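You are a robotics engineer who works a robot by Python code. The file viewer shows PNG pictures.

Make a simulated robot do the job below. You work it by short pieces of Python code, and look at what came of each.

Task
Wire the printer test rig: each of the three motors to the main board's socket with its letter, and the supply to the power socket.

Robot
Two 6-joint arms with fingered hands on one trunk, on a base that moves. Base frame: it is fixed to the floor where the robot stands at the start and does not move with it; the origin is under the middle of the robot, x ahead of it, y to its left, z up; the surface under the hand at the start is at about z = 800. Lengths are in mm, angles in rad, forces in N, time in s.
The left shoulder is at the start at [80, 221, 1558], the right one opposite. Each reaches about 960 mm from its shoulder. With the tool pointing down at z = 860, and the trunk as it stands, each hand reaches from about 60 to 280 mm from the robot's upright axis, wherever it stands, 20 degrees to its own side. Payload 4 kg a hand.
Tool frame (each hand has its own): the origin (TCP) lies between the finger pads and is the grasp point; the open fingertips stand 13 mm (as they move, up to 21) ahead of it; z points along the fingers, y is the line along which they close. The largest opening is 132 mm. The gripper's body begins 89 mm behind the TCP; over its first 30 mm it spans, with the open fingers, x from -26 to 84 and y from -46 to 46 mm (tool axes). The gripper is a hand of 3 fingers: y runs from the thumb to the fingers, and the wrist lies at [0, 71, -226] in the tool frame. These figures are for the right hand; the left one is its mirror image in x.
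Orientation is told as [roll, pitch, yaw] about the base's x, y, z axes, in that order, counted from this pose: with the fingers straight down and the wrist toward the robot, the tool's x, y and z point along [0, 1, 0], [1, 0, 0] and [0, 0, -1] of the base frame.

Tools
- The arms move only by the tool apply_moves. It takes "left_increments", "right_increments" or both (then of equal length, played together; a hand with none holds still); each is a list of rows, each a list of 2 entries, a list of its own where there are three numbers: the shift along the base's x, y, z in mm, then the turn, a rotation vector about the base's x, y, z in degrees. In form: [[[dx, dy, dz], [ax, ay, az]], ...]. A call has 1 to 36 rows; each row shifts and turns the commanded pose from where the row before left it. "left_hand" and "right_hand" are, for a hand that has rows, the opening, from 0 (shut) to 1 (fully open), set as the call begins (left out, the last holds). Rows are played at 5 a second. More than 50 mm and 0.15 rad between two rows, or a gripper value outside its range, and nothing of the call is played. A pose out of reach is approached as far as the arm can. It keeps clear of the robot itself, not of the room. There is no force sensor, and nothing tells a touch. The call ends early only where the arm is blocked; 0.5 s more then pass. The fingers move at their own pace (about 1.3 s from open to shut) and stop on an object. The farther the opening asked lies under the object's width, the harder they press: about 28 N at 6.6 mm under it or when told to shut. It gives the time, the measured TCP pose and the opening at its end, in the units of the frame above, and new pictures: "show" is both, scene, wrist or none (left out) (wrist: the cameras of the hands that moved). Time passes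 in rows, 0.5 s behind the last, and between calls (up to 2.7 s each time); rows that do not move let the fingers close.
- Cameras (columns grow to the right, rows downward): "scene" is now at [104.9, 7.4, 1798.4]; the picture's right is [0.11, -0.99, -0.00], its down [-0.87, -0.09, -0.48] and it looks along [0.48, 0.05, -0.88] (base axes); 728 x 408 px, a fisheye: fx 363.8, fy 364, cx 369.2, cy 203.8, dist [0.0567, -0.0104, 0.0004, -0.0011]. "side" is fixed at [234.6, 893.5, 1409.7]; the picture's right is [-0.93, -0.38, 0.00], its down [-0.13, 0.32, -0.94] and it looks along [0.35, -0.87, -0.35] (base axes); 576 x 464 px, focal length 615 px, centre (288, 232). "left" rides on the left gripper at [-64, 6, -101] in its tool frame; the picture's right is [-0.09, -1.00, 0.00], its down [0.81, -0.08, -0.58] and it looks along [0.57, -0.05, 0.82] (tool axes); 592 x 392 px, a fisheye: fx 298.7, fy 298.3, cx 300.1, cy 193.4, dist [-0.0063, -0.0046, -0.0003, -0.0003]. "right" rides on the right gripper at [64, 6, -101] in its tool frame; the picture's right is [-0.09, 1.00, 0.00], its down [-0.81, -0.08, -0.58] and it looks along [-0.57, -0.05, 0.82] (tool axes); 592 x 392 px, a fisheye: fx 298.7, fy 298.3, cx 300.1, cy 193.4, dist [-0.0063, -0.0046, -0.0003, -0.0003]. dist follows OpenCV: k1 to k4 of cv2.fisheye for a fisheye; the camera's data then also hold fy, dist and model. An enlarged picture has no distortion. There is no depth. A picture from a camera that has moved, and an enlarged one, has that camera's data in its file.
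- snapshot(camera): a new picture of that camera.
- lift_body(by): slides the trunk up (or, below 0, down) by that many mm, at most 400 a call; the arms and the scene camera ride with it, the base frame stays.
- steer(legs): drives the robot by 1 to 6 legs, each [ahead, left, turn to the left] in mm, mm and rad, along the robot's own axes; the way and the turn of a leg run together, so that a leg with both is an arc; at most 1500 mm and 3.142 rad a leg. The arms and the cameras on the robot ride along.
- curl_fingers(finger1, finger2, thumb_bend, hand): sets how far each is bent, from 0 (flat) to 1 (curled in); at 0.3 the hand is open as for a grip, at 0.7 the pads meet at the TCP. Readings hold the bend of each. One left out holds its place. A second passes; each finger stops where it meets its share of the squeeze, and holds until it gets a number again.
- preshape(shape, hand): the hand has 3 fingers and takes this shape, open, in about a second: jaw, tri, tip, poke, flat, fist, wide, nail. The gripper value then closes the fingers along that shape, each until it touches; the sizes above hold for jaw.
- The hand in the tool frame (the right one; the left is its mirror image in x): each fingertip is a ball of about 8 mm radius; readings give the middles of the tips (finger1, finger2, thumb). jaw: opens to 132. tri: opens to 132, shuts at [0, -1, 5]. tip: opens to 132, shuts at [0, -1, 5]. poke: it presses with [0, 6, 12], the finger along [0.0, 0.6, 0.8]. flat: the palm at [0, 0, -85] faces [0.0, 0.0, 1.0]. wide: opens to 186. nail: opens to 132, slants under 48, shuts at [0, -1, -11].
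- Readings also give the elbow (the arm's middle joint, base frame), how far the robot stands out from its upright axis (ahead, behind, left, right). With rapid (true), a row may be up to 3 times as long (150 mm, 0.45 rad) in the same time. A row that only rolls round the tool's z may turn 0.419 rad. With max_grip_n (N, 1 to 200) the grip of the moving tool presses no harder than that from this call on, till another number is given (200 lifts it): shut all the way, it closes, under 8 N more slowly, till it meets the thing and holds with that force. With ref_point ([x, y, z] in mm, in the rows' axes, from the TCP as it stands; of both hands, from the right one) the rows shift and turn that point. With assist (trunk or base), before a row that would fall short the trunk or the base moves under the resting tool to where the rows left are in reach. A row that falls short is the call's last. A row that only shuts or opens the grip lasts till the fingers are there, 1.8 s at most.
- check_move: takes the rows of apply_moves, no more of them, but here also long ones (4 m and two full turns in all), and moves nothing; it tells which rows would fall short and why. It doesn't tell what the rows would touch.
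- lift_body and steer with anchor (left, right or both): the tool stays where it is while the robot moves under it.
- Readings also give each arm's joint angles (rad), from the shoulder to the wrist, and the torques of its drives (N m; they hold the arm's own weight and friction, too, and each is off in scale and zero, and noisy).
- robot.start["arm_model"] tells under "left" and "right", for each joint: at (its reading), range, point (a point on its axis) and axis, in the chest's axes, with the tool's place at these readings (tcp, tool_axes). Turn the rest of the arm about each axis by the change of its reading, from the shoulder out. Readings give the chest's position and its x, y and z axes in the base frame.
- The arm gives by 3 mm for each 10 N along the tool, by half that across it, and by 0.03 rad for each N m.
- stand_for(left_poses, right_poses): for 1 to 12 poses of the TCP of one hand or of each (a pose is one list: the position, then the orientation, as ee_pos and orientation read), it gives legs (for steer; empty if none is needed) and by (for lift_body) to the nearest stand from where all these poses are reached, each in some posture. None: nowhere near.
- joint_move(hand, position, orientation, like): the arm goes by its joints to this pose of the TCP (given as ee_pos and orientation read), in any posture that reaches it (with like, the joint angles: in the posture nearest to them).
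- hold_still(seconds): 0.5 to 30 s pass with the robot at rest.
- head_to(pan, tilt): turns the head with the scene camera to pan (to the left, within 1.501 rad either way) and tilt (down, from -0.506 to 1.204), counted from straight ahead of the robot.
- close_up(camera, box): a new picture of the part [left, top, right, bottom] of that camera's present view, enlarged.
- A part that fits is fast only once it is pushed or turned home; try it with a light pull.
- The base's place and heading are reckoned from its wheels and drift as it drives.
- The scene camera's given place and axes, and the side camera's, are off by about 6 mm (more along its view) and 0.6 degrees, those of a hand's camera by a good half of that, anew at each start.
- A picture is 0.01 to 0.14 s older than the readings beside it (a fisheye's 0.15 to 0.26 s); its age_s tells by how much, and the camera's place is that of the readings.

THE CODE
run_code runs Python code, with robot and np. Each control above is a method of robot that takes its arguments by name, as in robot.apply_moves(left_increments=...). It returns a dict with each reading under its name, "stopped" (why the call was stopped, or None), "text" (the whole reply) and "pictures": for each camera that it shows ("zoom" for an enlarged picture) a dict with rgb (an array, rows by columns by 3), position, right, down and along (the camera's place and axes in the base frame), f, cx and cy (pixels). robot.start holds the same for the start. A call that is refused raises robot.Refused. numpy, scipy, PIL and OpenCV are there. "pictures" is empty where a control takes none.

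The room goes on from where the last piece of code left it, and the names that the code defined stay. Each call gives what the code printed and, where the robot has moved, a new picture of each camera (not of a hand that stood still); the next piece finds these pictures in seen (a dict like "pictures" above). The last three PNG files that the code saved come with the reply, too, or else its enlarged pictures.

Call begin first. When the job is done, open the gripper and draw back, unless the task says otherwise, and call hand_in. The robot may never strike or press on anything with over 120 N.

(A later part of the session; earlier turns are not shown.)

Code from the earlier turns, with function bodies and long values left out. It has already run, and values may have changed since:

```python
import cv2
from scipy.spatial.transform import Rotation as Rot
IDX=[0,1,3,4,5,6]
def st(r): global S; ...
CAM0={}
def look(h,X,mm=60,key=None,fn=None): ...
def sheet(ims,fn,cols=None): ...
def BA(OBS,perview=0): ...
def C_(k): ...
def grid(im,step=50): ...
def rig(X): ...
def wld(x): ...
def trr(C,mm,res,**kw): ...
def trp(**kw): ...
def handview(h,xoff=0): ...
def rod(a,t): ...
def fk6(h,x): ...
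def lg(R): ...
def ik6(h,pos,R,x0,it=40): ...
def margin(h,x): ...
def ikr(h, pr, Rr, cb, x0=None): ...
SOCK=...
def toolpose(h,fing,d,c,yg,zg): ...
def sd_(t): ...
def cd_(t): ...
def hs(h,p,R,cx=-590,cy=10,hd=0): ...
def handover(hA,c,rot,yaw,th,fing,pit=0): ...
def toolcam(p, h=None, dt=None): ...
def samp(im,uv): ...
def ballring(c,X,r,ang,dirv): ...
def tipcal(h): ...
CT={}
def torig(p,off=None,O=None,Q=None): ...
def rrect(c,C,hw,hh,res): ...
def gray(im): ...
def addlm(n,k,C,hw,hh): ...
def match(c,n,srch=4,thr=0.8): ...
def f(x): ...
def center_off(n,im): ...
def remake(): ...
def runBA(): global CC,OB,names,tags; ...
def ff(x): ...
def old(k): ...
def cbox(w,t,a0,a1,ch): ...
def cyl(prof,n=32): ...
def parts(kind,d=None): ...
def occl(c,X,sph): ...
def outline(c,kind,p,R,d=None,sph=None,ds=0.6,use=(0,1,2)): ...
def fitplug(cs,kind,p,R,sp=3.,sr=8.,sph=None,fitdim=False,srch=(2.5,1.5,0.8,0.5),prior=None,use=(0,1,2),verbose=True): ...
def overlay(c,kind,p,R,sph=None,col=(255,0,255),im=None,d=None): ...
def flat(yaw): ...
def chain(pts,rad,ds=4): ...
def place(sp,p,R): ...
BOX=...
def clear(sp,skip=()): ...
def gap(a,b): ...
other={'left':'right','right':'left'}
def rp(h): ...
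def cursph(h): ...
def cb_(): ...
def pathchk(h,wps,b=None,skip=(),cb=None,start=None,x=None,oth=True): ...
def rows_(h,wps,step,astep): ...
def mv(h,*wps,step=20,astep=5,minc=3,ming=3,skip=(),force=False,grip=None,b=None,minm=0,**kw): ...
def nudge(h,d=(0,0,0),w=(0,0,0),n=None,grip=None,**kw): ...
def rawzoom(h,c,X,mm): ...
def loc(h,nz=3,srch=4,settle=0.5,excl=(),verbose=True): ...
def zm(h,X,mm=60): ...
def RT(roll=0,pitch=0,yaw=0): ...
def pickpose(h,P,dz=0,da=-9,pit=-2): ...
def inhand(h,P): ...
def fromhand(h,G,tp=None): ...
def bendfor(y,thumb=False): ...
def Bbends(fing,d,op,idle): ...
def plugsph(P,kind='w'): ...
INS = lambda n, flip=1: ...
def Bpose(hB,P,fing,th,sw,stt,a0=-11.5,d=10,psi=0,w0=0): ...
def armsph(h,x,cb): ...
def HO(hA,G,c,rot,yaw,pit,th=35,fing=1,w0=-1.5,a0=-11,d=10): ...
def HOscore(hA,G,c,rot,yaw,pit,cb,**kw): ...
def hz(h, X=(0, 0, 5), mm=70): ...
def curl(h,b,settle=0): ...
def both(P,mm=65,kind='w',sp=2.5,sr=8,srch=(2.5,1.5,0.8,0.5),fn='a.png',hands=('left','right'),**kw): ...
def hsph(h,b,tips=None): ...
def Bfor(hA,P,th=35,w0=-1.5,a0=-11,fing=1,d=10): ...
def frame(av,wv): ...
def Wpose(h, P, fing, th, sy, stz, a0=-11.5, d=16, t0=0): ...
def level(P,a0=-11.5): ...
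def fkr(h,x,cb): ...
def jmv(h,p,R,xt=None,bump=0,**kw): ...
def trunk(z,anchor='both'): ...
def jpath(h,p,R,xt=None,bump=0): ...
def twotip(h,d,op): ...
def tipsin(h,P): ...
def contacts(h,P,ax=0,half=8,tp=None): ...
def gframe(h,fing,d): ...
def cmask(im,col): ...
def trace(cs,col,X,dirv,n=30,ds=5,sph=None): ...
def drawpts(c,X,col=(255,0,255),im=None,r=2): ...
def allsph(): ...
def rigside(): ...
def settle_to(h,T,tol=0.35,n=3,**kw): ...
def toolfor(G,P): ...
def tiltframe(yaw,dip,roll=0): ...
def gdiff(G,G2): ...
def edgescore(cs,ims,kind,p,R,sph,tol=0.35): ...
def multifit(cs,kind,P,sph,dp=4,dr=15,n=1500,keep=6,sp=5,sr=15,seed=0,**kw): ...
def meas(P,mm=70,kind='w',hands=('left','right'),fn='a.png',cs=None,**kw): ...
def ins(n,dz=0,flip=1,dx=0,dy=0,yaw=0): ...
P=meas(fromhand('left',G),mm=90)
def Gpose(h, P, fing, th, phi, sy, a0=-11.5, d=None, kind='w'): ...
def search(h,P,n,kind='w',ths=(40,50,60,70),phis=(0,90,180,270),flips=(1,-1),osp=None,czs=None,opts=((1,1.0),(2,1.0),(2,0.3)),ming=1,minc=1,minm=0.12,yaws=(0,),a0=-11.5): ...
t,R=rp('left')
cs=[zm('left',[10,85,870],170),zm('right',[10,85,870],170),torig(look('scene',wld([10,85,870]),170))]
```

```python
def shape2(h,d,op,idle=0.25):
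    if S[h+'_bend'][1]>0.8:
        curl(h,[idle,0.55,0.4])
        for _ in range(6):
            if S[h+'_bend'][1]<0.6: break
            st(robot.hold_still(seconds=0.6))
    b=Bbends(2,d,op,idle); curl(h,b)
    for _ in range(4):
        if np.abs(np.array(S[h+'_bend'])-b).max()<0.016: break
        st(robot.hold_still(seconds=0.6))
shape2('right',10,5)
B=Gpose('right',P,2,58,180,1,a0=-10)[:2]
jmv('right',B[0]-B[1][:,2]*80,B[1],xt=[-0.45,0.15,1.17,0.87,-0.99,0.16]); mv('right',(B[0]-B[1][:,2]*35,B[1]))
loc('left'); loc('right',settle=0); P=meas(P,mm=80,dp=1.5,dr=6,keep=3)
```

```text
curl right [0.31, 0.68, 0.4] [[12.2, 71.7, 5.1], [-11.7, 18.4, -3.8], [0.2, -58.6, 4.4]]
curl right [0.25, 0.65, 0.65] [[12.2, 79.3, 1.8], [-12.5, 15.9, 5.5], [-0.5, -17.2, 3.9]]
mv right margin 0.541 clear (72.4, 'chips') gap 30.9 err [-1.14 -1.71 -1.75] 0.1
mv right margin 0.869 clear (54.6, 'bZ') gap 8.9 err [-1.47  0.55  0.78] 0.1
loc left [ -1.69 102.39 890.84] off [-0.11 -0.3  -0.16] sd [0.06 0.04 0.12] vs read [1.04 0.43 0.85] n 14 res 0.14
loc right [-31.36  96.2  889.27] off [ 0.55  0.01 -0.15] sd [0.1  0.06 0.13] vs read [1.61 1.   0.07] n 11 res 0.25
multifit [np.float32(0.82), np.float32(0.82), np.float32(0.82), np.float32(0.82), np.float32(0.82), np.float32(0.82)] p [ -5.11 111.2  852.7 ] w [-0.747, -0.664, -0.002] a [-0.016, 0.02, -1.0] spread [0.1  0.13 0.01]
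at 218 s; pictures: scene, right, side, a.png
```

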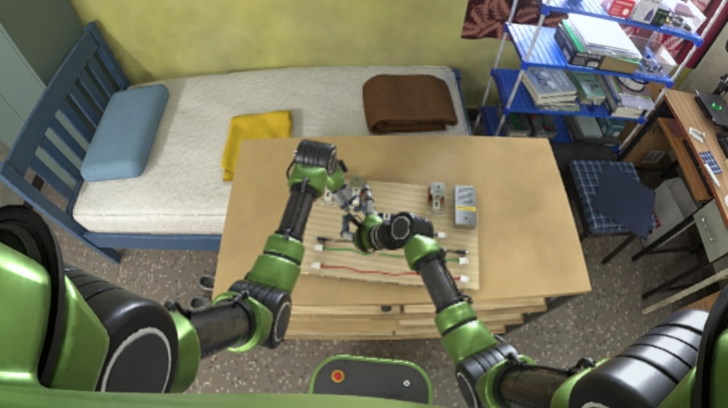

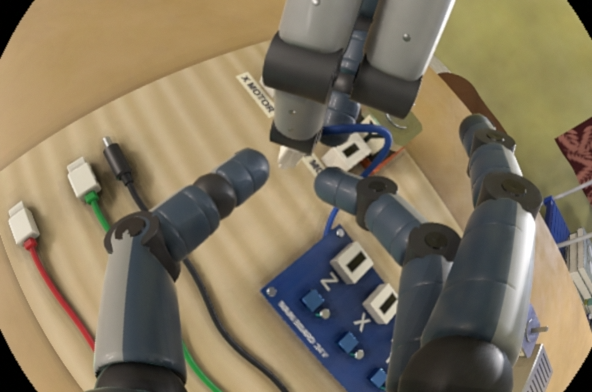

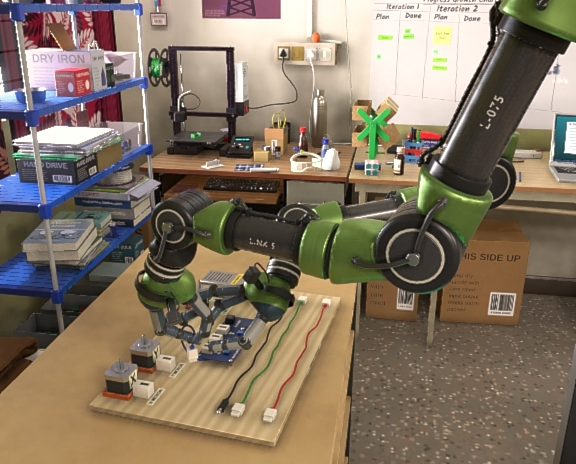

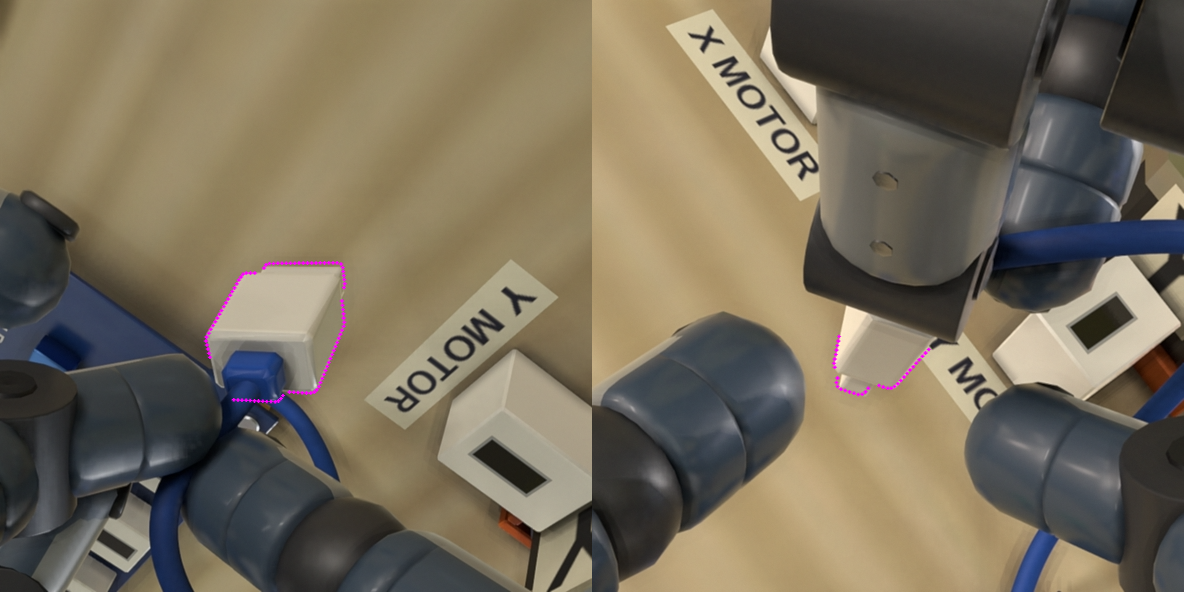

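```python
def closest(a,b,n=3):
    Dm=np.linalg.norm(a[:,None,:3]-b[None,:,:3],axis=2)-a[:,None,3]-b[None,:,3]; o=[]
    for k in np.argsort(Dm.ravel())[:n]:
        i,j=np.unravel_index(k,Dm.shape); o.append((round(Dm[i,j],1),i,j))
    return o
B=Gpose('right',P,2,58,180,1,a0=-10)[:2]; sl=hsph('left',S['left_bend'],S['left_fingertips']); sr_=hsph('right',S['right_bend'])
for k in [0,8,16]:
    for g,i,j in closest(cursph('left'),place(sr_,B[0]-B[1][:,2]*k,B[1]),2): print(k,g,sl[i],sr_[j])
hd=B[1][:,2]*[1,1,0]; hd/=np.linalg.norm(hd)
print(pathchk('right',[(B[0]-hd*14+[0,0,2],B[1]),B]))
```

```text
0 2.3 [ 1.5  -7.4  10.81  2.3 ] [-12.   24.8  -1.5   8.9]
0 2.6 [ 1.5  -7.4  10.81  2.3 ] [-12.    20.55   2.     8.45]
8 1.2 [ 1.5  -7.4  10.81  2.3 ] [-12.    20.55   2.     8.45]
8 1.6 [ 1.5  -7.4  10.81  2.3 ] [-12.   16.3   5.5   8. ]
16 3.1 [ 1.5  -7.4  10.81  2.3 ] [-12.   16.3   5.5   8. ]
16 4.0 [ 0.  -6.5  1.9  9.1] [-12.   16.3   5.5   8. ]
(0.853, (37.2, 'mY'), 2.3, array([-0.43,  0.18,  1.15,  0.88, -1.08,  0.17]))
at 218 s; pictures: none, as the robot has not moved
```

```python
def contacts(h,P,ax=0,half=8,tp=None,fing=1):
    t,R=tp or rp(h); s=(1 if h=='right' else -1)*(1 if fing==1 else -1); out=[]
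    for tip,r in [(np.array([12*s,0,5.3]),7.3),(np.array([0,0,4.2]),8.3)]:
        q=(R@tip+t-P[0])@P[1]; u=R[:,1]@P[1]; sg=np.sign(u[ax])*(1 if r<8 else -1); k=(sg*(half+r)-q[ax])/u[ax]; out.append(np.r_[q+k*u,k])
    return np.array(out)
mv('right',(B[0]-hd*14+[0,0,1],B[1]),(B[0]-[0,0,0.7],B[1]),step=6,ming=1)
loc('right'); settle_to('right',B,tol=0.5,n=2); loc('left',settle=0,verbose=False)
P=meas(P,mm=80,dp=1,dr=4,keep=2); print(contacts('right',P,1,5,fing=2))
```

```text
mv right margin 0.85 clear (36.7, 'mY') gap 2.7 err [-0.95 -0.36 -0.42] 0.2
loc right [ -7.02 112.7  868.86] off [0.61 0.65 0.32] sd [0.16 0.17 0.43] vs read [ 1.42  0.75 -0.13] n 6 res 0.18
settled right [-0.59  0.43 -0.36]
multifit [np.float32(0.71), np.float32(0.71), np.float32(0.71), np.float32(0.71), np.float32(0.71), np.float32(0.71)] p [ -4.39 111.23 854.01] w [-0.789, -0.614, -0.009] a [0.038, -0.034, -0.999] spread [0.04 0.07 0.08]
[[ -0.11 -12.3   -7.49   9.3 ]
 [  1.73  13.3   -9.43 -13.45]]
at 223 s; pictures: scene, right, side, a.png
```

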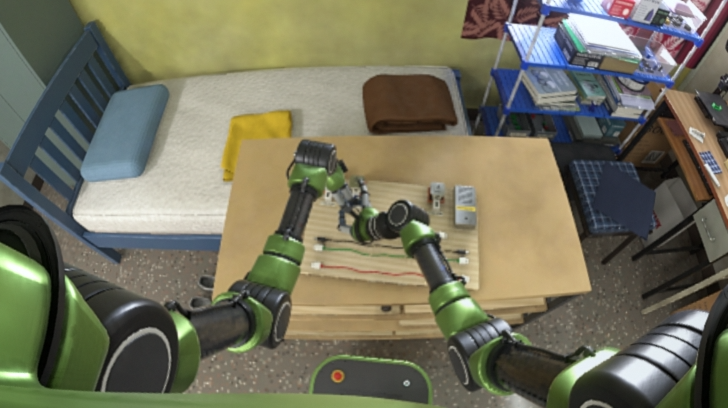

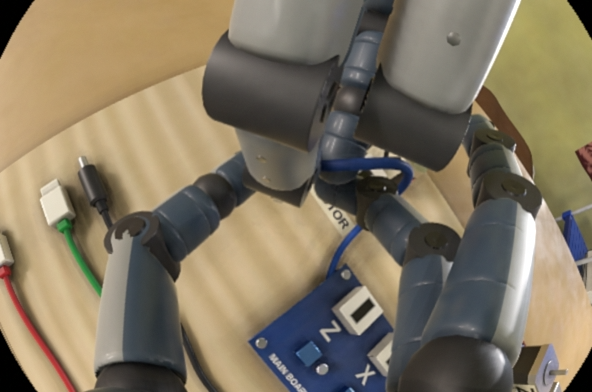

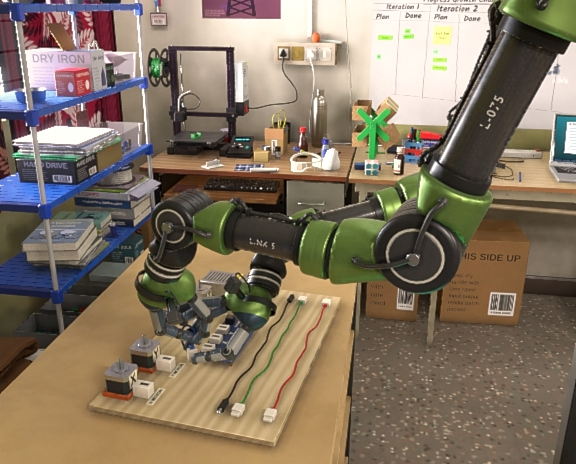

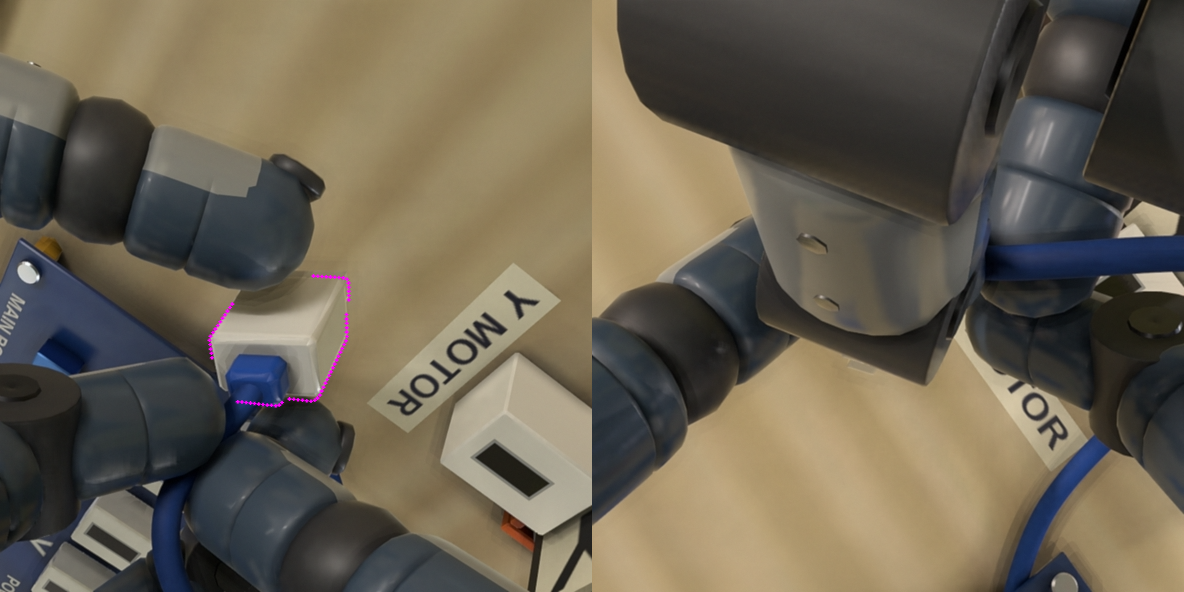

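```python
nudge('right',n=1,max_grip_n=20)
curl('right',[None,0.75,0.75],0.5)
curl('left',[0.63,None,0.63])
t,R=rp('left'); mv('left',(t-R[:,2]*25+[0,8,0],R),(t-R[:,2]*50+[0,45,0],R),step=10,ming=-1)
print(S['right_fingertips'])
loc('left'); loc('right',settle=0); P=meas(P,mm=70,dp=2,dr=8,keep=3); print(tipsin('right',P))
```

```text
curl right [0.25, 0.69, 0.7] [[12.2, 79.3, 1.8], [-11.8, 11.4, 4.0], [0.4, -7.6, 3.9]]
curl left [0.63, 1.0, 0.63] [[-12.2, 19.3, 4.4], [12.1, -22.1, -44.0], [0.1, -21.4, 4.2]]
mv left margin 0.406 clear (53.3, 'mY') gap 13.5 err [0.38 0.23 1.21] 0.0
[[12.2, 79.3, 1.8], [-11.8, 11.4, 4.0], [0.4, -7.6, 3.9]]
loc left [  6.68 165.28 936.4 ] off [ 0.72 -0.85  1.6 ] sd [0.07 0.13 0.25] vs read [1.09 0.27 0.61] n 11 res 0.23
loc right [ -6.56 111.69 870.15] off [0.41 1.08 0.03] sd [0.08 0.05 0.1 ] vs read [ 1.28 -1.2   1.06] n 9 res 0.37
multifit [np.float32(0.82), np.float32(0.82), np.float32(0.82), np.float32(0.82), np.float32(0.82), np.float32(0.82)] p [ -2.23 109.31 854.21] w [-0.785, -0.62, 0.022] a [-0.047, 0.023, -0.999] spread [0. 0. 0.]
[[-25.37 -56.55 -58.62]
 [  1.08 -10.64  -9.79]
 [  0.92  11.82 -10.31]]
at 229 s; pictures: scene, right, left, side, a.png
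```

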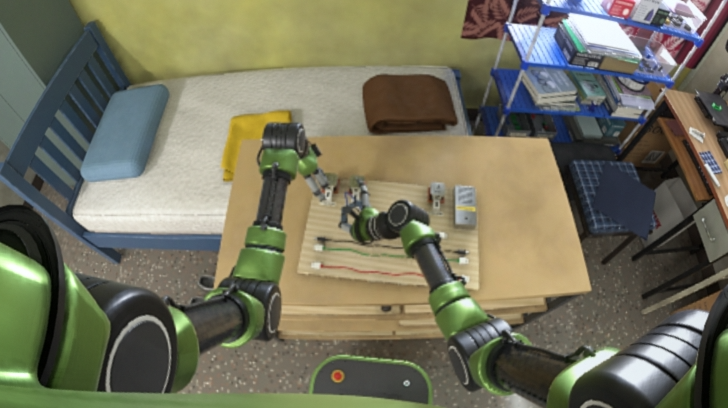

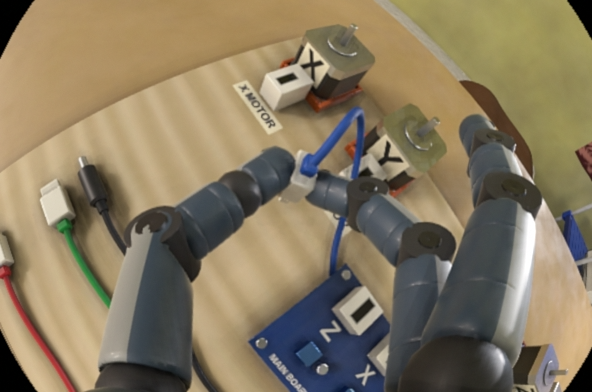

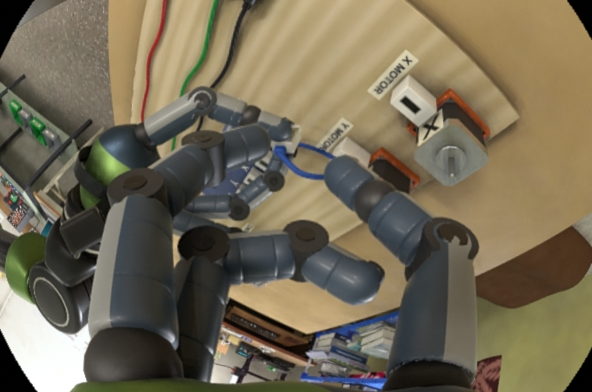

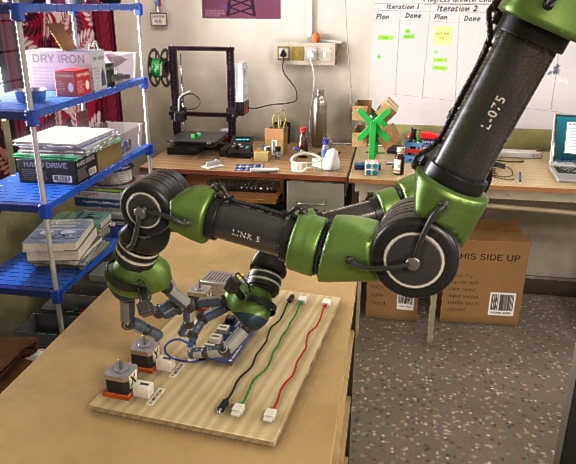

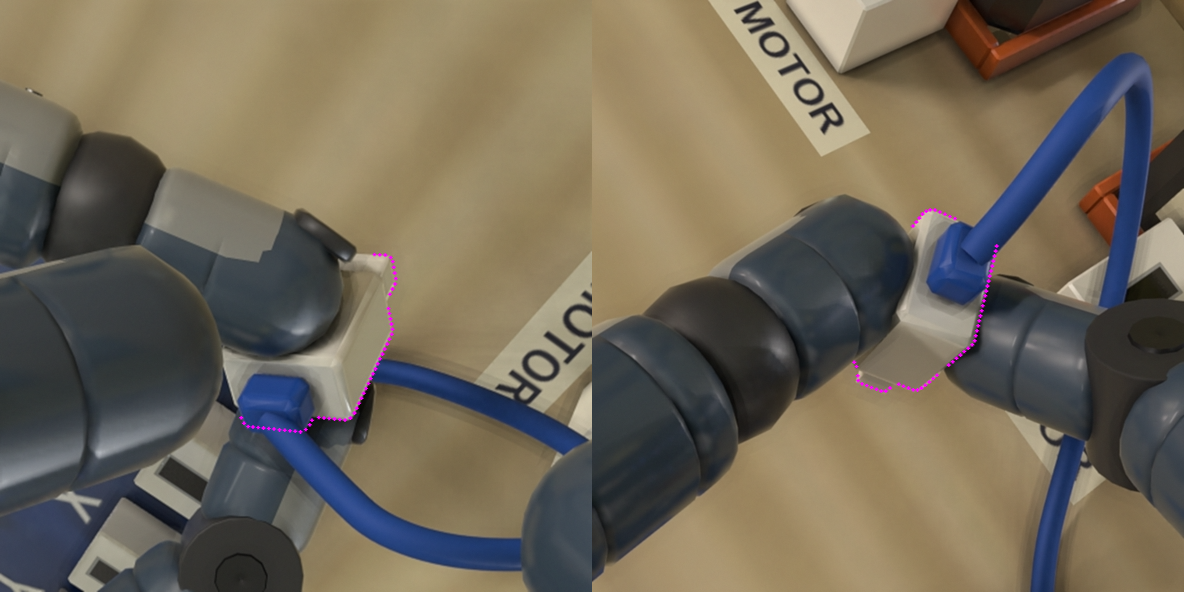

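```python
GB=inhand('right',P); print(GB)
T=toolfor(GB,ins('bZ',14)); p0,R0_=rp('right'); print(pathchk('right',[T,toolfor(GB,ins('bZ',0))]))
mv('right',(p0+[0,0,3],R0_),(T[0]+[0,0,8],T[1]),T,step=10,astep=4)
def boxocc(o,X,skip=()):
    u=np.linspace(0.03,1,60)[:,None,None]; Q=(X[None]*(1-u)+o*u).reshape(-1,3); hit=np.zeros(len(Q),bool)
    for n,b in BOX.items():
        if n not in skip: hit|=((Q>np.array(b[0::2])+0.3)&(Q<np.array(b[1::2])-0.3)).all(1)
    return hit.reshape(60,-1).any(0)
def observe(h,X,heading,elev=25,dist=170,osp=None,b=(0.4,0.4,0.4),n=4000,seed=0,extra=None,hs=25,minz=12,ming=20,es=10):
    rng=np.random.default_rng(seed); X=np.atleast_2d(X); ctr=X.mean(0); osp=cursph(other[h]) if osp is None else osp; cb=cb_(); x0=np.array(S[h+'_joint angles'])[IDX]
    Rc=CAM0[h]['R']; sp=hsph(h,b); cand=[]; ost=osp if extra is None else np.vstack([osp,extra])
    for k in range(n):
        hd=heading+rng.normal()*hs; el=max(8,elev+rng.normal()*es); ds=dist*np.exp(rng.normal()*0.25); v=np.array([cd_(hd)*cd_(el),sd_(hd)*cd_(el),sd_(el)]); o=ctr+v*ds
        if occl({'position':o},X,osp).mean()>0.35 or boxocc(o,X).mean()>0.3: continue
        ax=np.radians([rng.uniform(-42,42),rng.uniform(-30,28)]); t=np.linalg.norm(ax); dv=Rc@np.r_[ax/t*np.sin(t),np.cos(t)]
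        R=Rot.from_rotvec(-v*rng.uniform(0,2*np.pi)).as_matrix()@Rot.align_vectors([-v],[dv])[0].as_matrix(); p=o-R@CT[h]; q=place(sp,p,R)
        if clear(q)[0]<minz or gap(q,ost)<ming: continue
        vis=1-(occl({'position':o},X,np.vstack([q[:-7],osp]))|boxocc(o,X)).mean()
        cand.append((vis*3-((hd-heading)/hs)**2*0.25-((el-elev)/es)**2*0.25-(ds/dist-1)*0.8,p,R,hd,el,ds,vis))
    cand.sort(key=lambda c:-c[0]); best=None
    for c in cand[:150]:
        x,m=ikr(h,c[1],c[2],cb,x0)
        if m<0.15 or abs(x[4])<0.3: continue
        if gap(armsph(h,x,cb),osp)<25: continue
        s=c[0]-0.35*np.abs(x-x0).max()
        if best is None or s>best[0]: best=(s,c,x,m)
    print('observe',len(cand),np.round(best[1][3:],2),best[2],round(best[3],2)); return best[1][1],best[1][2],best[2]
def nosepts(P,kind='w'):
    q=[(x,y,6.9) for x in(-6.5,0,6.5) for y in(-2.3,2.3)] if kind=='w' else [(x,y,z) for x,y in[(-2.5,0),(2.5,0),(0,2.5),(0,-2.5)] for z in (6,9)]
    return np.array(q)@P[1].T+P[0]
O=observe('left',np.vstack([nosepts(ins('bZ',14)),nosepts(ins('bZ',7.3))]),95,20,170)
curl('left',[0.4,0.4,0.4],1.0); jmv('left',*O,bump=15)
loc('left'); loc('right',settle=0); P=meas(fromhand('right',GB),mm=60,dp=1,dr=4,keep=3); print(gdiff(GB,inhand('right',P)))
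```

```text
(array([-13.29,  -1.77,   9.93]), array([[-0.44,  0.51, -0.74],
       [-0.26, -0.86, -0.44],
       [-0.86,  0.  ,  0.51]]))
(0.891, (0.4, 'bZ'), 57.4, array([-0.58,  0.05,  1.25,  0.4 , -0.52,  1.03]))
mv right margin 0.859 clear (14.4, 'bZ') gap 54.8 err [-1.24 -0.62  1.58] 0.6
observe 194 [111.21  17.72 242.56   1.  ] [ 0.3   0.22  1.12  0.63 -1.21 -1.98] 0.8
curl left [0.4, 0.72, 0.4] [[-11.9, 58.3, 4.6], [11.8, 12.4, -6.8], [-0.1, -59.4, 4.1]]
mv left margin 0.448 clear (15.4, 'mX') gap 45.3 err [-1.49  0.35  0.11] 0.1
loc left [  3.81 168.08 892.32] off [-0.31  0.54  0.06] sd [0.11 0.16 0.09] vs read [ 1.43  0.29 -0.27] n 12 res 0.2
loc right [ -2.24  40.43 862.06] off [0.93 0.36 0.03] sd [0.08 0.06 0.11] vs read [ 1.32 -0.53 -1.13] n 11 res 0.18
multifit [np.float32(0.85), np.float32(0.84), np.float32(0.84), np.float32(0.84), np.float32(0.84), np.float32(0.84)] p [ -0.19  35.39 846.11] w [-1.0, -0.002, -0.024] a [0.024, 0.027, -0.999] spread [0.06 0.08 0.06]
(array([0.19, 0.21, 0.27]), array([-1.27, -1.29, -0.71]))
at 238 s; pictures: scene, right, left, side, a.png
```

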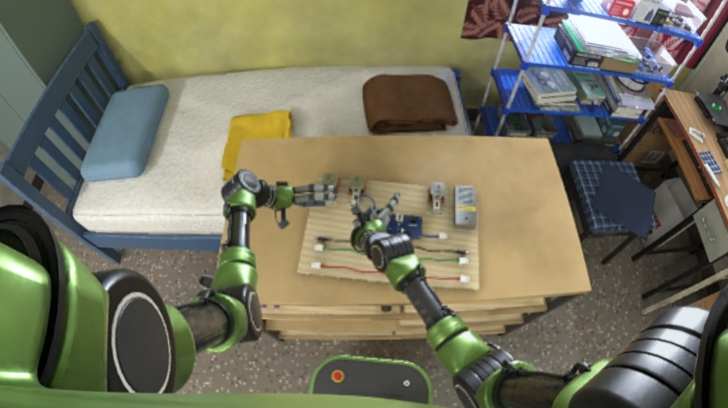

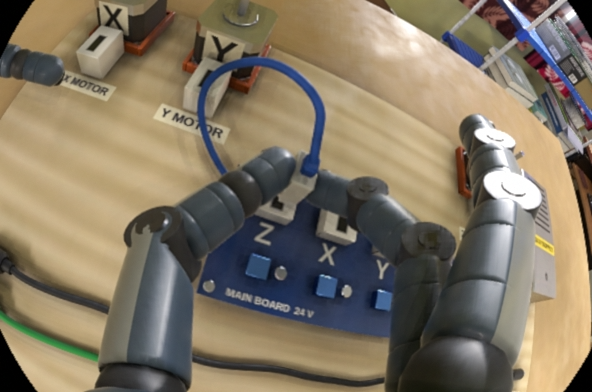

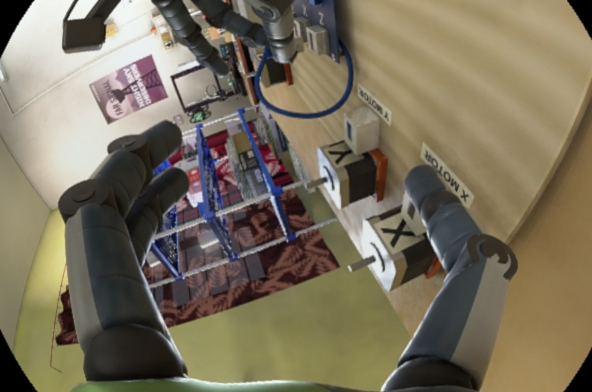

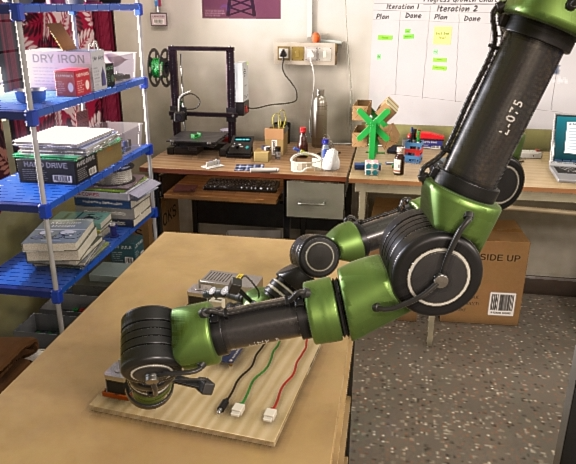

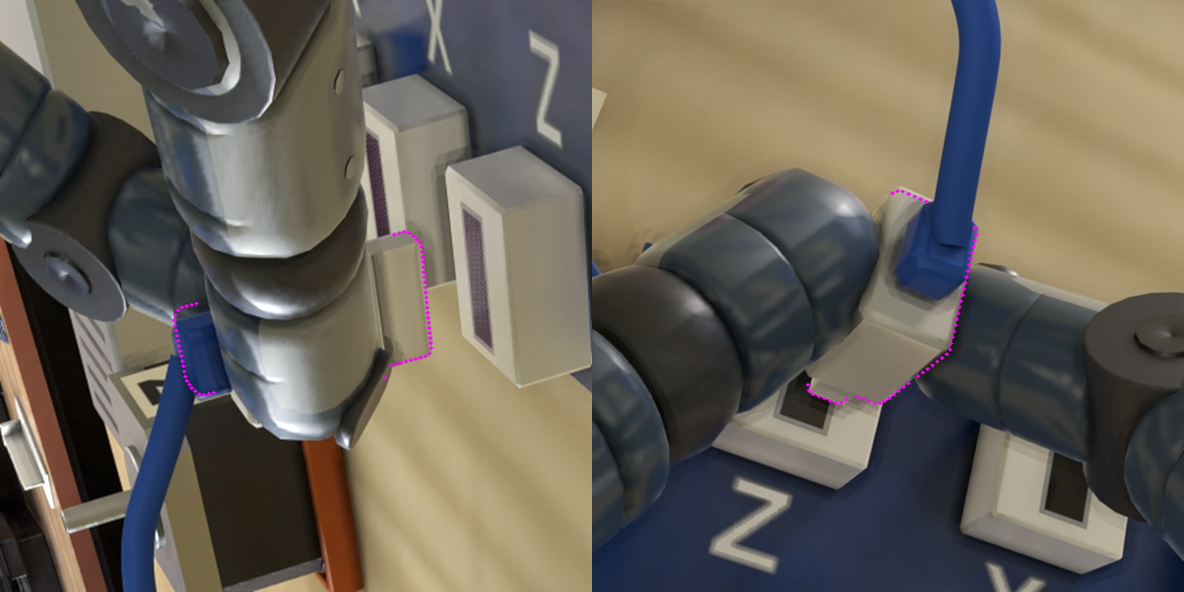

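```python
def slotpts(n):
    if n in('bP','sup'): a=np.arange(0,6.28,0.2); return SOCK[n]+3.3*np.c_[np.cos(a),np.sin(a),0*a]
    u=np.linspace(-1,1,15); v=np.linspace(-1,1,6); return SOCK[n]+np.array([(7.1*a,s*2.75,0) for a in u for s in(-1,1)]+[(s*7.1,2.75*b,0) for b in v for s in(-1,1)])
def tipof(P,kind='w'): return P[0]+P[1][:,2]*(6.9 if kind=='w' else 9.1)
def report(P,n,kind='w'):
    a=P[1][:,2]; w=P[1][:,0]; print('tip-slot',tipof(P,kind)-SOCK[n],'seat gap',round((P[0]-SOCK[n])[2],2),'tilt x,y',np.degrees(a[:2]),'yaw',round((np.degrees(np.arctan2(w[1],w[0]))+90)%180-90,1))
def check(h,n,kind='w',mm=45,G=None,dp=0.7,dr=3,settle=0.5):
    loc(h,verbose=False,settle=settle,excl=(n,)); loc(other[h],settle=0,verbose=False,excl=(n,)); Pp=fromhand(h,G or GB); ctr=Pp[0]-4*Pp[1][:,2]
    cs=[zm(k,ctr,mm) for k in('left','right')]; P=meas(Pp,kind=kind,cs=cs,dp=dp,dr=dr,keep=2,fn=None,sp=1.5,sr=5)
    sheet([drawpts(c,slotpts(n),(0,255,0),im,1) for c,im in zip(cs,meas.ims)],'a.png'); report(P,n,kind); print('in hand',*gdiff(G or GB,inhand(h,P))); return P
def toward(h,P,Pt,kind='w',n=None,gain=1.0):
    Rt_=Pt[1]
    if kind=='k': Rt_=Rot.align_vectors([Pt[1][:,2]],[P[1][:,2]])[0].as_matrix()@P[1]
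    T=toolfor(inhand(h,P),(Pt[0],Rt_)); p,R=rp(h); d=T[0]-p; w=Rot.from_matrix(T[1]@R.T).as_rotvec(degrees=True)
    print('nudge',d,w); return nudge(h,d*gain,w*gain,n=n or max(2,int(np.linalg.norm(d)/2)))
GB=inhand('right',P); toward('right',P,ins('bZ',8.5)); P=check('right','bZ')
```

```text
nudge [ 0.6   1.01 -5.65] [-1.52  1.37 -0.13]
multifit [np.float32(0.86), np.float32(0.86), np.float32(0.86), np.float32(0.86), np.float32(0.86), np.float32(0.86)] p [ -0.09  36.31 840.73] w [-1.0, 0.006, 0.026] a [-0.026, 0.006, -1.0] spread [0.01 0.03 0.01]
tip-slot [-0.29  0.38  1.77] seat gap 8.67 tilt x,y [-1.48  0.37] yaw -0.3
in hand [-0.19  0.07  0.09] [-0.38  1.64  0.46]
at 240 s; pictures: scene, right, side, a.png
```

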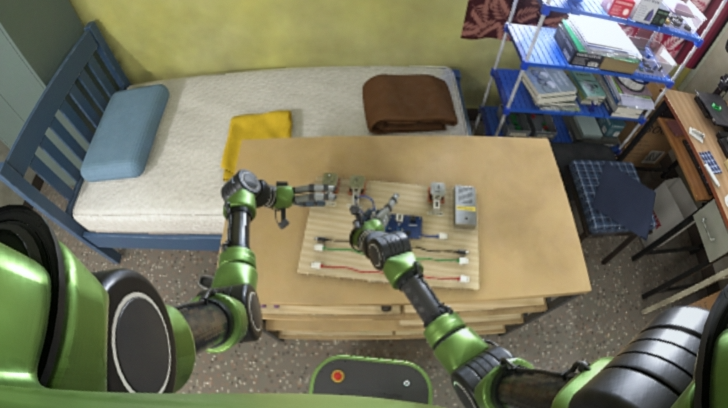

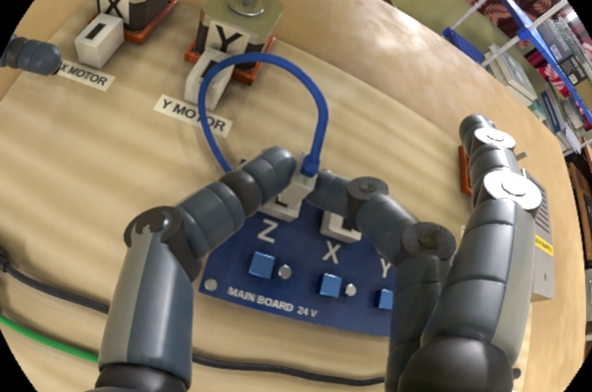

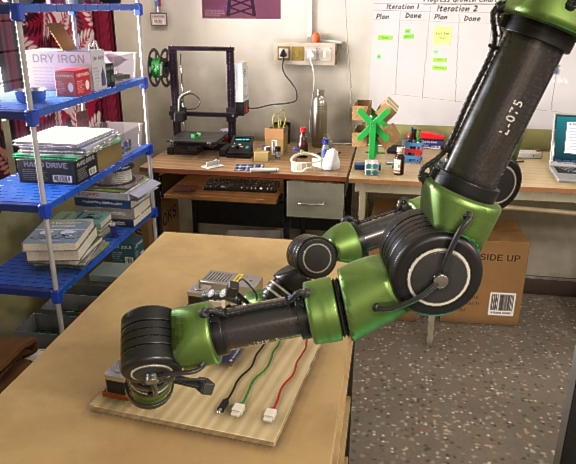

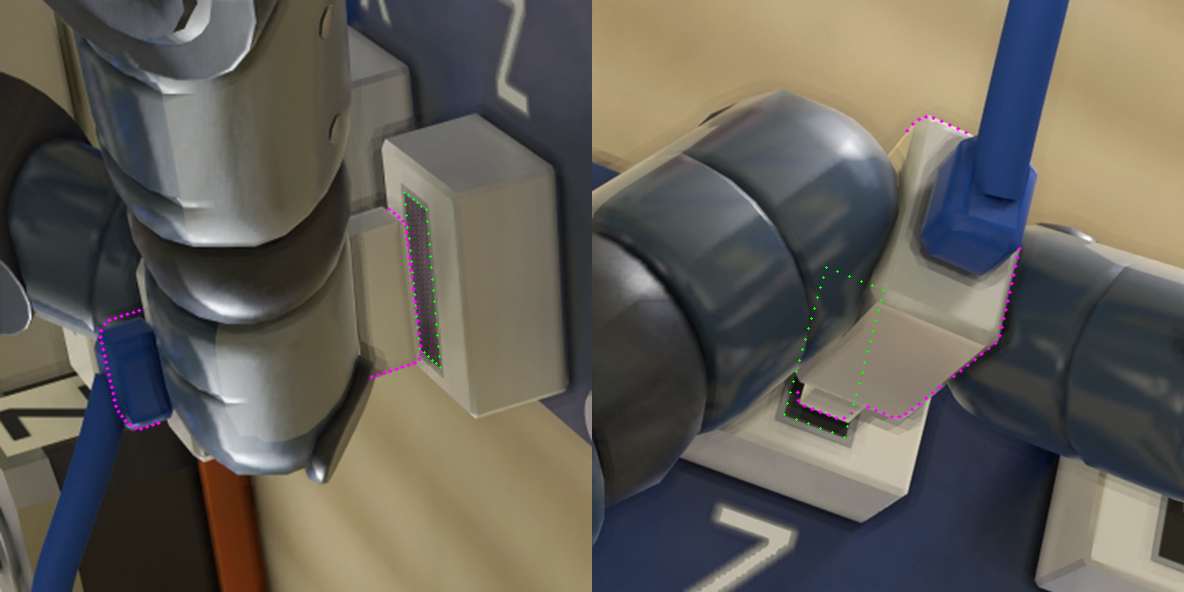

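```python
GB=inhand('right',P); nudge('right',[0.25,-0.35,-1],n=2); nudge('right',[0,0,-4],n=4); P=check('right','bZ')
```

```text
multifit [np.float32(0.88), np.float32(0.88), np.float32(0.87), np.float32(0.87), np.float32(0.87), np.float32(0.87)] p [ -0.2   35.55 838.49] w [-0.999, 0.007, -0.036] a [0.036, -0.026, -0.999] spread [0.01 0.26 0.05]
tip-slot [ 0.03 -0.61 -0.46] seat gap 6.43 tilt x,y [ 2.08 -1.51] yaw -0.4
in hand [-0.51 -0.81 -1.42] [ 1.69 -3.47  0.14]
at 242 s; pictures: scene, right, side, a.png
```

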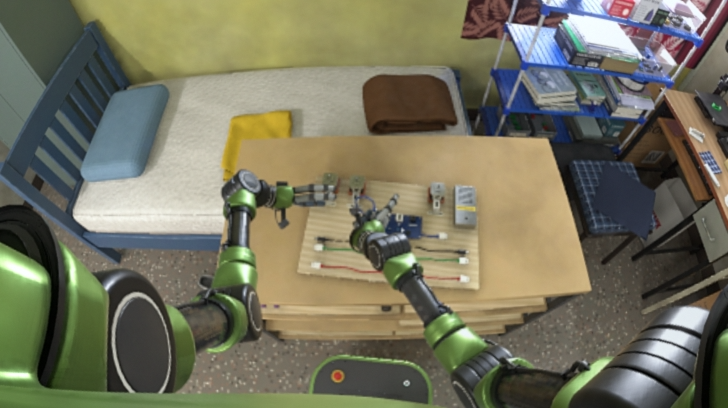

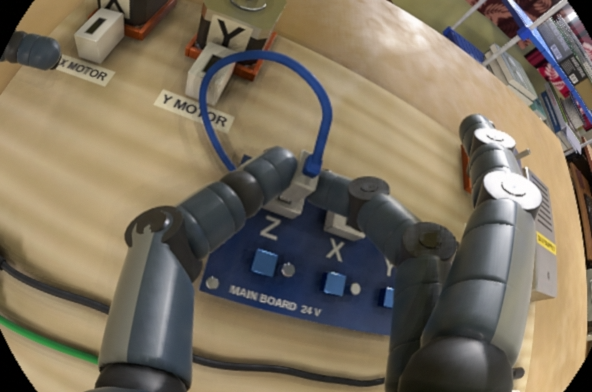

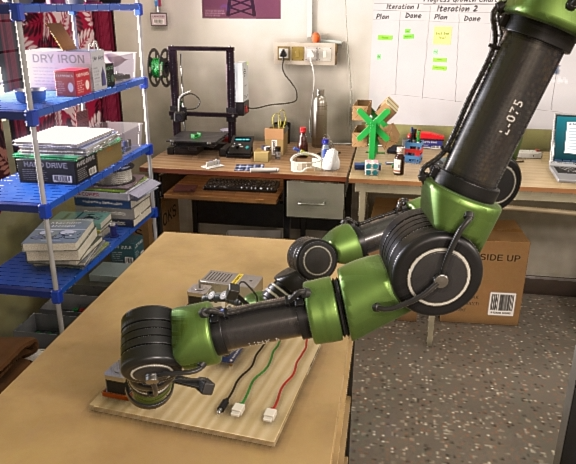

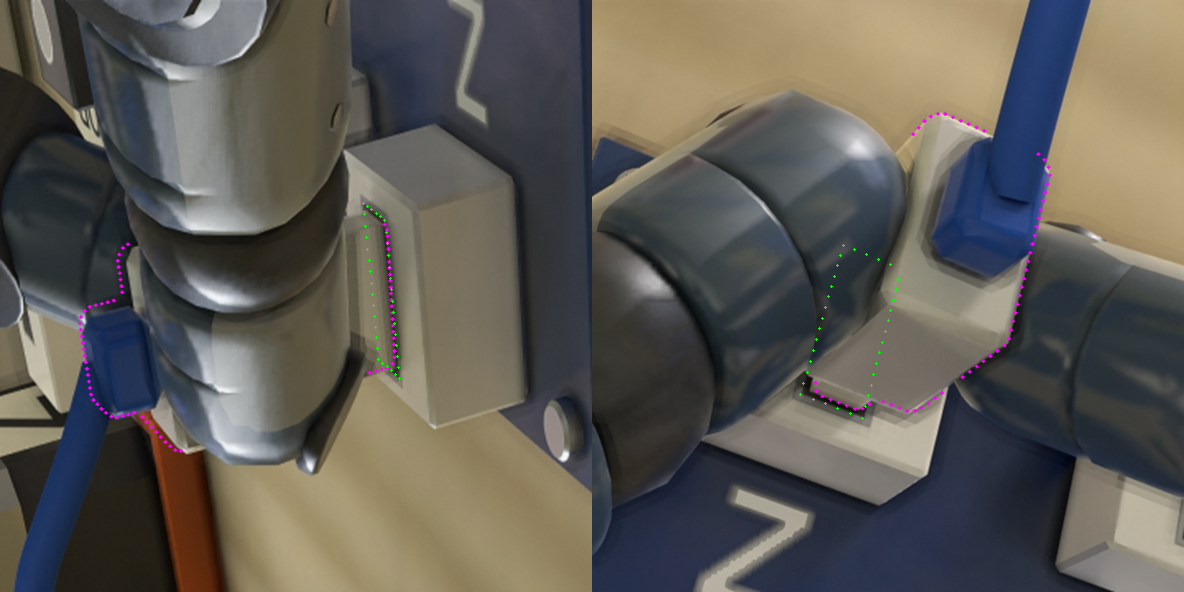

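```python
CLIPZ=0
_ol=outline
def outline(c,kind,p,R,d=None,sph=None,ds=0.6,use=(0,1,2)):
    o,pix=_ol(c,kind,p,R,d,sph,ds,use)
    if CLIPZ and len(o):
        PP=parts(kind,d); A=np.vstack(PP); b=np.cumsum([0]+[len(q) for q in PP])[o[:,0].astype(int)]
        X=(A[b+o[:,1].astype(int)]*(1-o[:,3:4])+A[b+o[:,2].astype(int)]*o[:,3:4])@R.T+p
        o=o[(X[:,2]>CLIPZ+0.3)|(o[:,0]!=1)]
    return o,pix
_ck=check
def check(h,n,*a,**k):
    global CLIPZ
    CLIPZ=SOCK[n][2]
    try: return _ck(h,n,*a,**k)
    finally: CLIPZ=0
print(fromhand('right',GB)[0]-SOCK['bZ']); P=check('right','bZ'); print(S['right_joint torques'])
```

```text
[-0.75  0.39  5.03]
multifit [np.float32(0.86), np.float32(0.86), np.float32(0.86), np.float32(0.86), np.float32(0.86), np.float32(0.86)] p [ -0.02  35.95 837.62] w [-1.0, -0.009, -0.001] a [0.0, 0.022, -1.0] spread [0.03 0.08 0.02]
tip-slot [-0.04  0.13 -1.34] seat gap 5.56 tilt x,y [0.02 1.28] yaw 0.5
in hand [-0.5  -0.33 -0.63] [-1.07 -1.41 -0.8 ]
[-0.71, 7.15, -0.65, 5.79, 0.08, 0.22, 0.12]
at 242 s; pictures: scene, side, a.png
```

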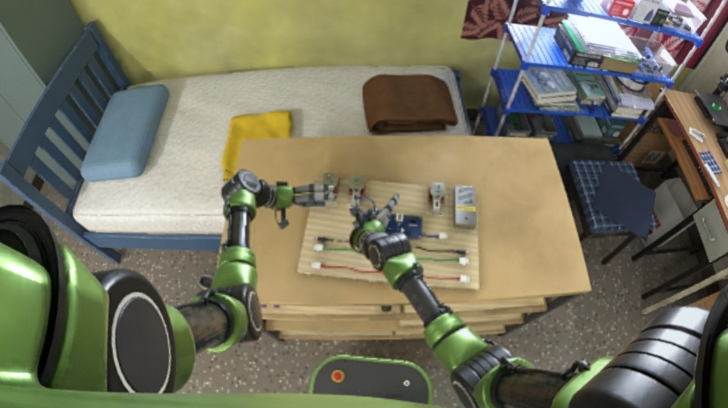

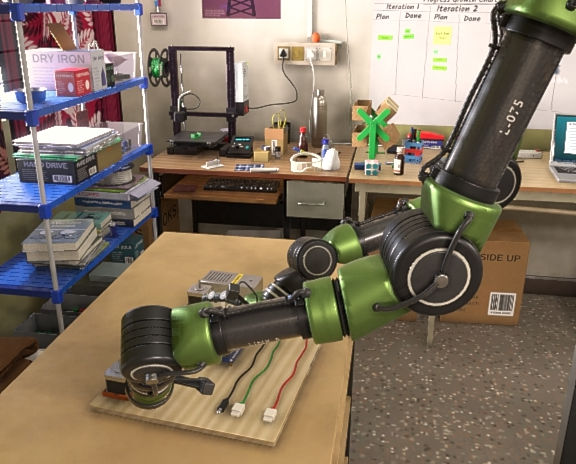

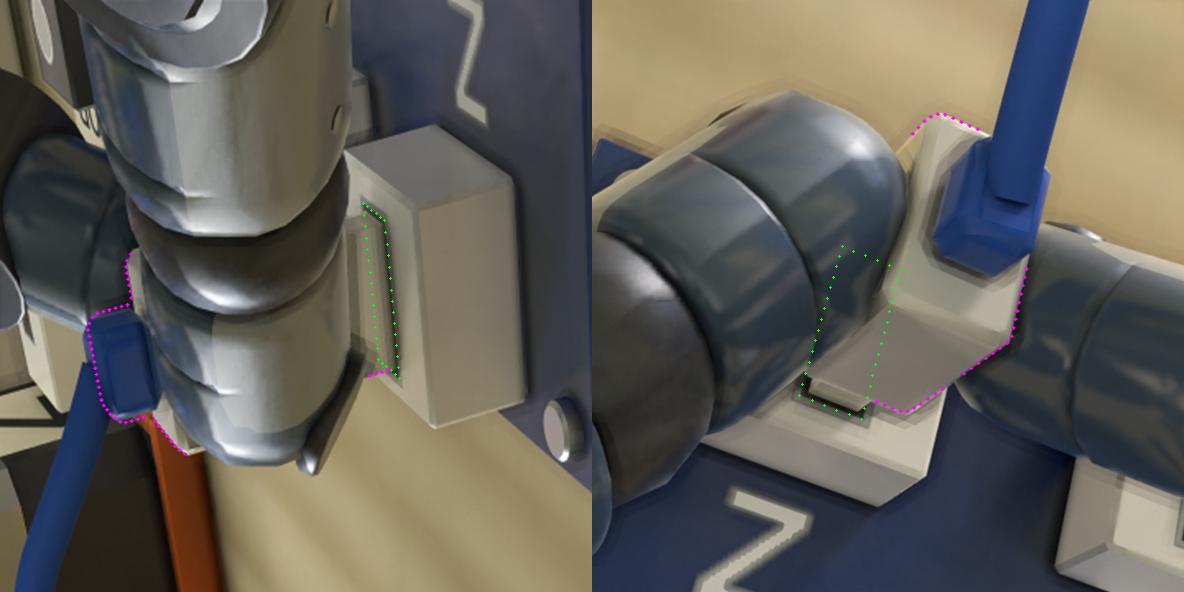

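```python
nudge('right',[0.3,-0.2,-3],n=3,max_grip_n=28); P=check('right','bZ'); print(S['right_joint torques'],fromhand('right',GB)[0]-SOCK['bZ'],S['right_fingertips'])
```

```text
multifit [np.float32(0.87), np.float32(0.87), np.float32(0.87), np.float32(0.87), np.float32(0.87), np.float32(0.87)] p [  0.14  35.6  836.37] w [-1.0, -0.028, 0.012] a [-0.013, 0.04, -0.999] spread [0.01 0.01 0.01]
tip-slot [ 0.03 -0.1  -2.59] seat gap 4.31 tilt x,y [-0.77  2.27] yaw 1.6
in hand [-0.41 -0.77 -1.13] [-1.99 -0.78 -1.91]
[-0.02, 6.57, -0.32, 4.77, 0.14, -0.11, 0.2] [-0.32  0.4   3.19] [[12.2, 79.3, 1.8], [-12.1, 12.9, 4.0], [-0.1, -5.2, 2.8]]
at 244 s; pictures: scene, side, a.png
```

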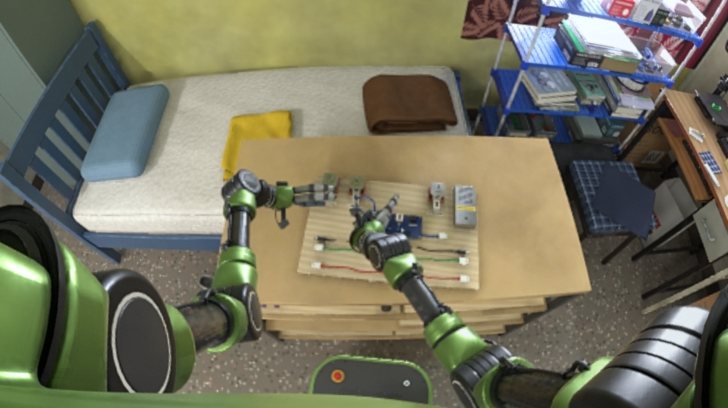

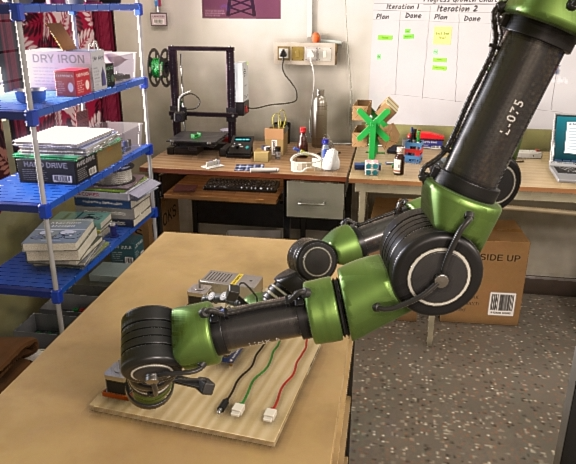

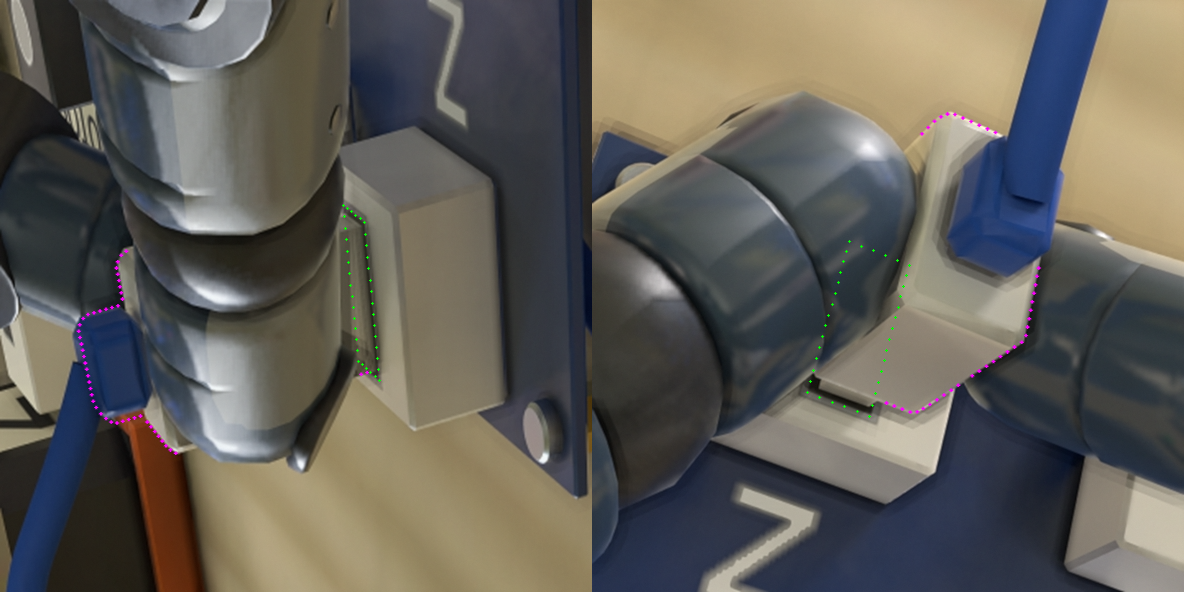

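```python
nudge('right',[0.1,0.9,-3.5],n=4); P=check('right','bZ'); print(S['right_joint torques'],fromhand('right',GB)[0]-SOCK['bZ'],S['right_fingertips'],tipsin('right',P))
```

```text
multifit [np.float32(0.87), np.float32(0.86), np.float32(0.86), np.float32(0.86), np.float32(0.86), np.float32(0.86)] p [  0.15  35.74 835.6 ] w [-0.999, -0.032, 0.044] a [-0.045, 0.037, -0.998] spread [0.01 0.02 0.  ]
tip-slot [-0.18  0.02 -3.35] seat gap 3.54 tilt x,y [-2.56  2.1 ] yaw 1.8
in hand [ 0.06 -1.5  -2.09] [-1.9   1.37 -2.13]
[-0.13, 6.14, -0.22, 3.04, 0.47, -0.52, 0.39] [0.16 1.27 1.46] [[12.2, 79.3, 1.8], [-11.7, 13.5, 3.5], [-0.1, -4.1, 3.0]] [[-21.38 -52.61 -60.98]
 [  1.66 -10.52  -9.93]
 [  0.6   10.76  -9.97]]
at 245 s; pictures: scene, side, a.png
```

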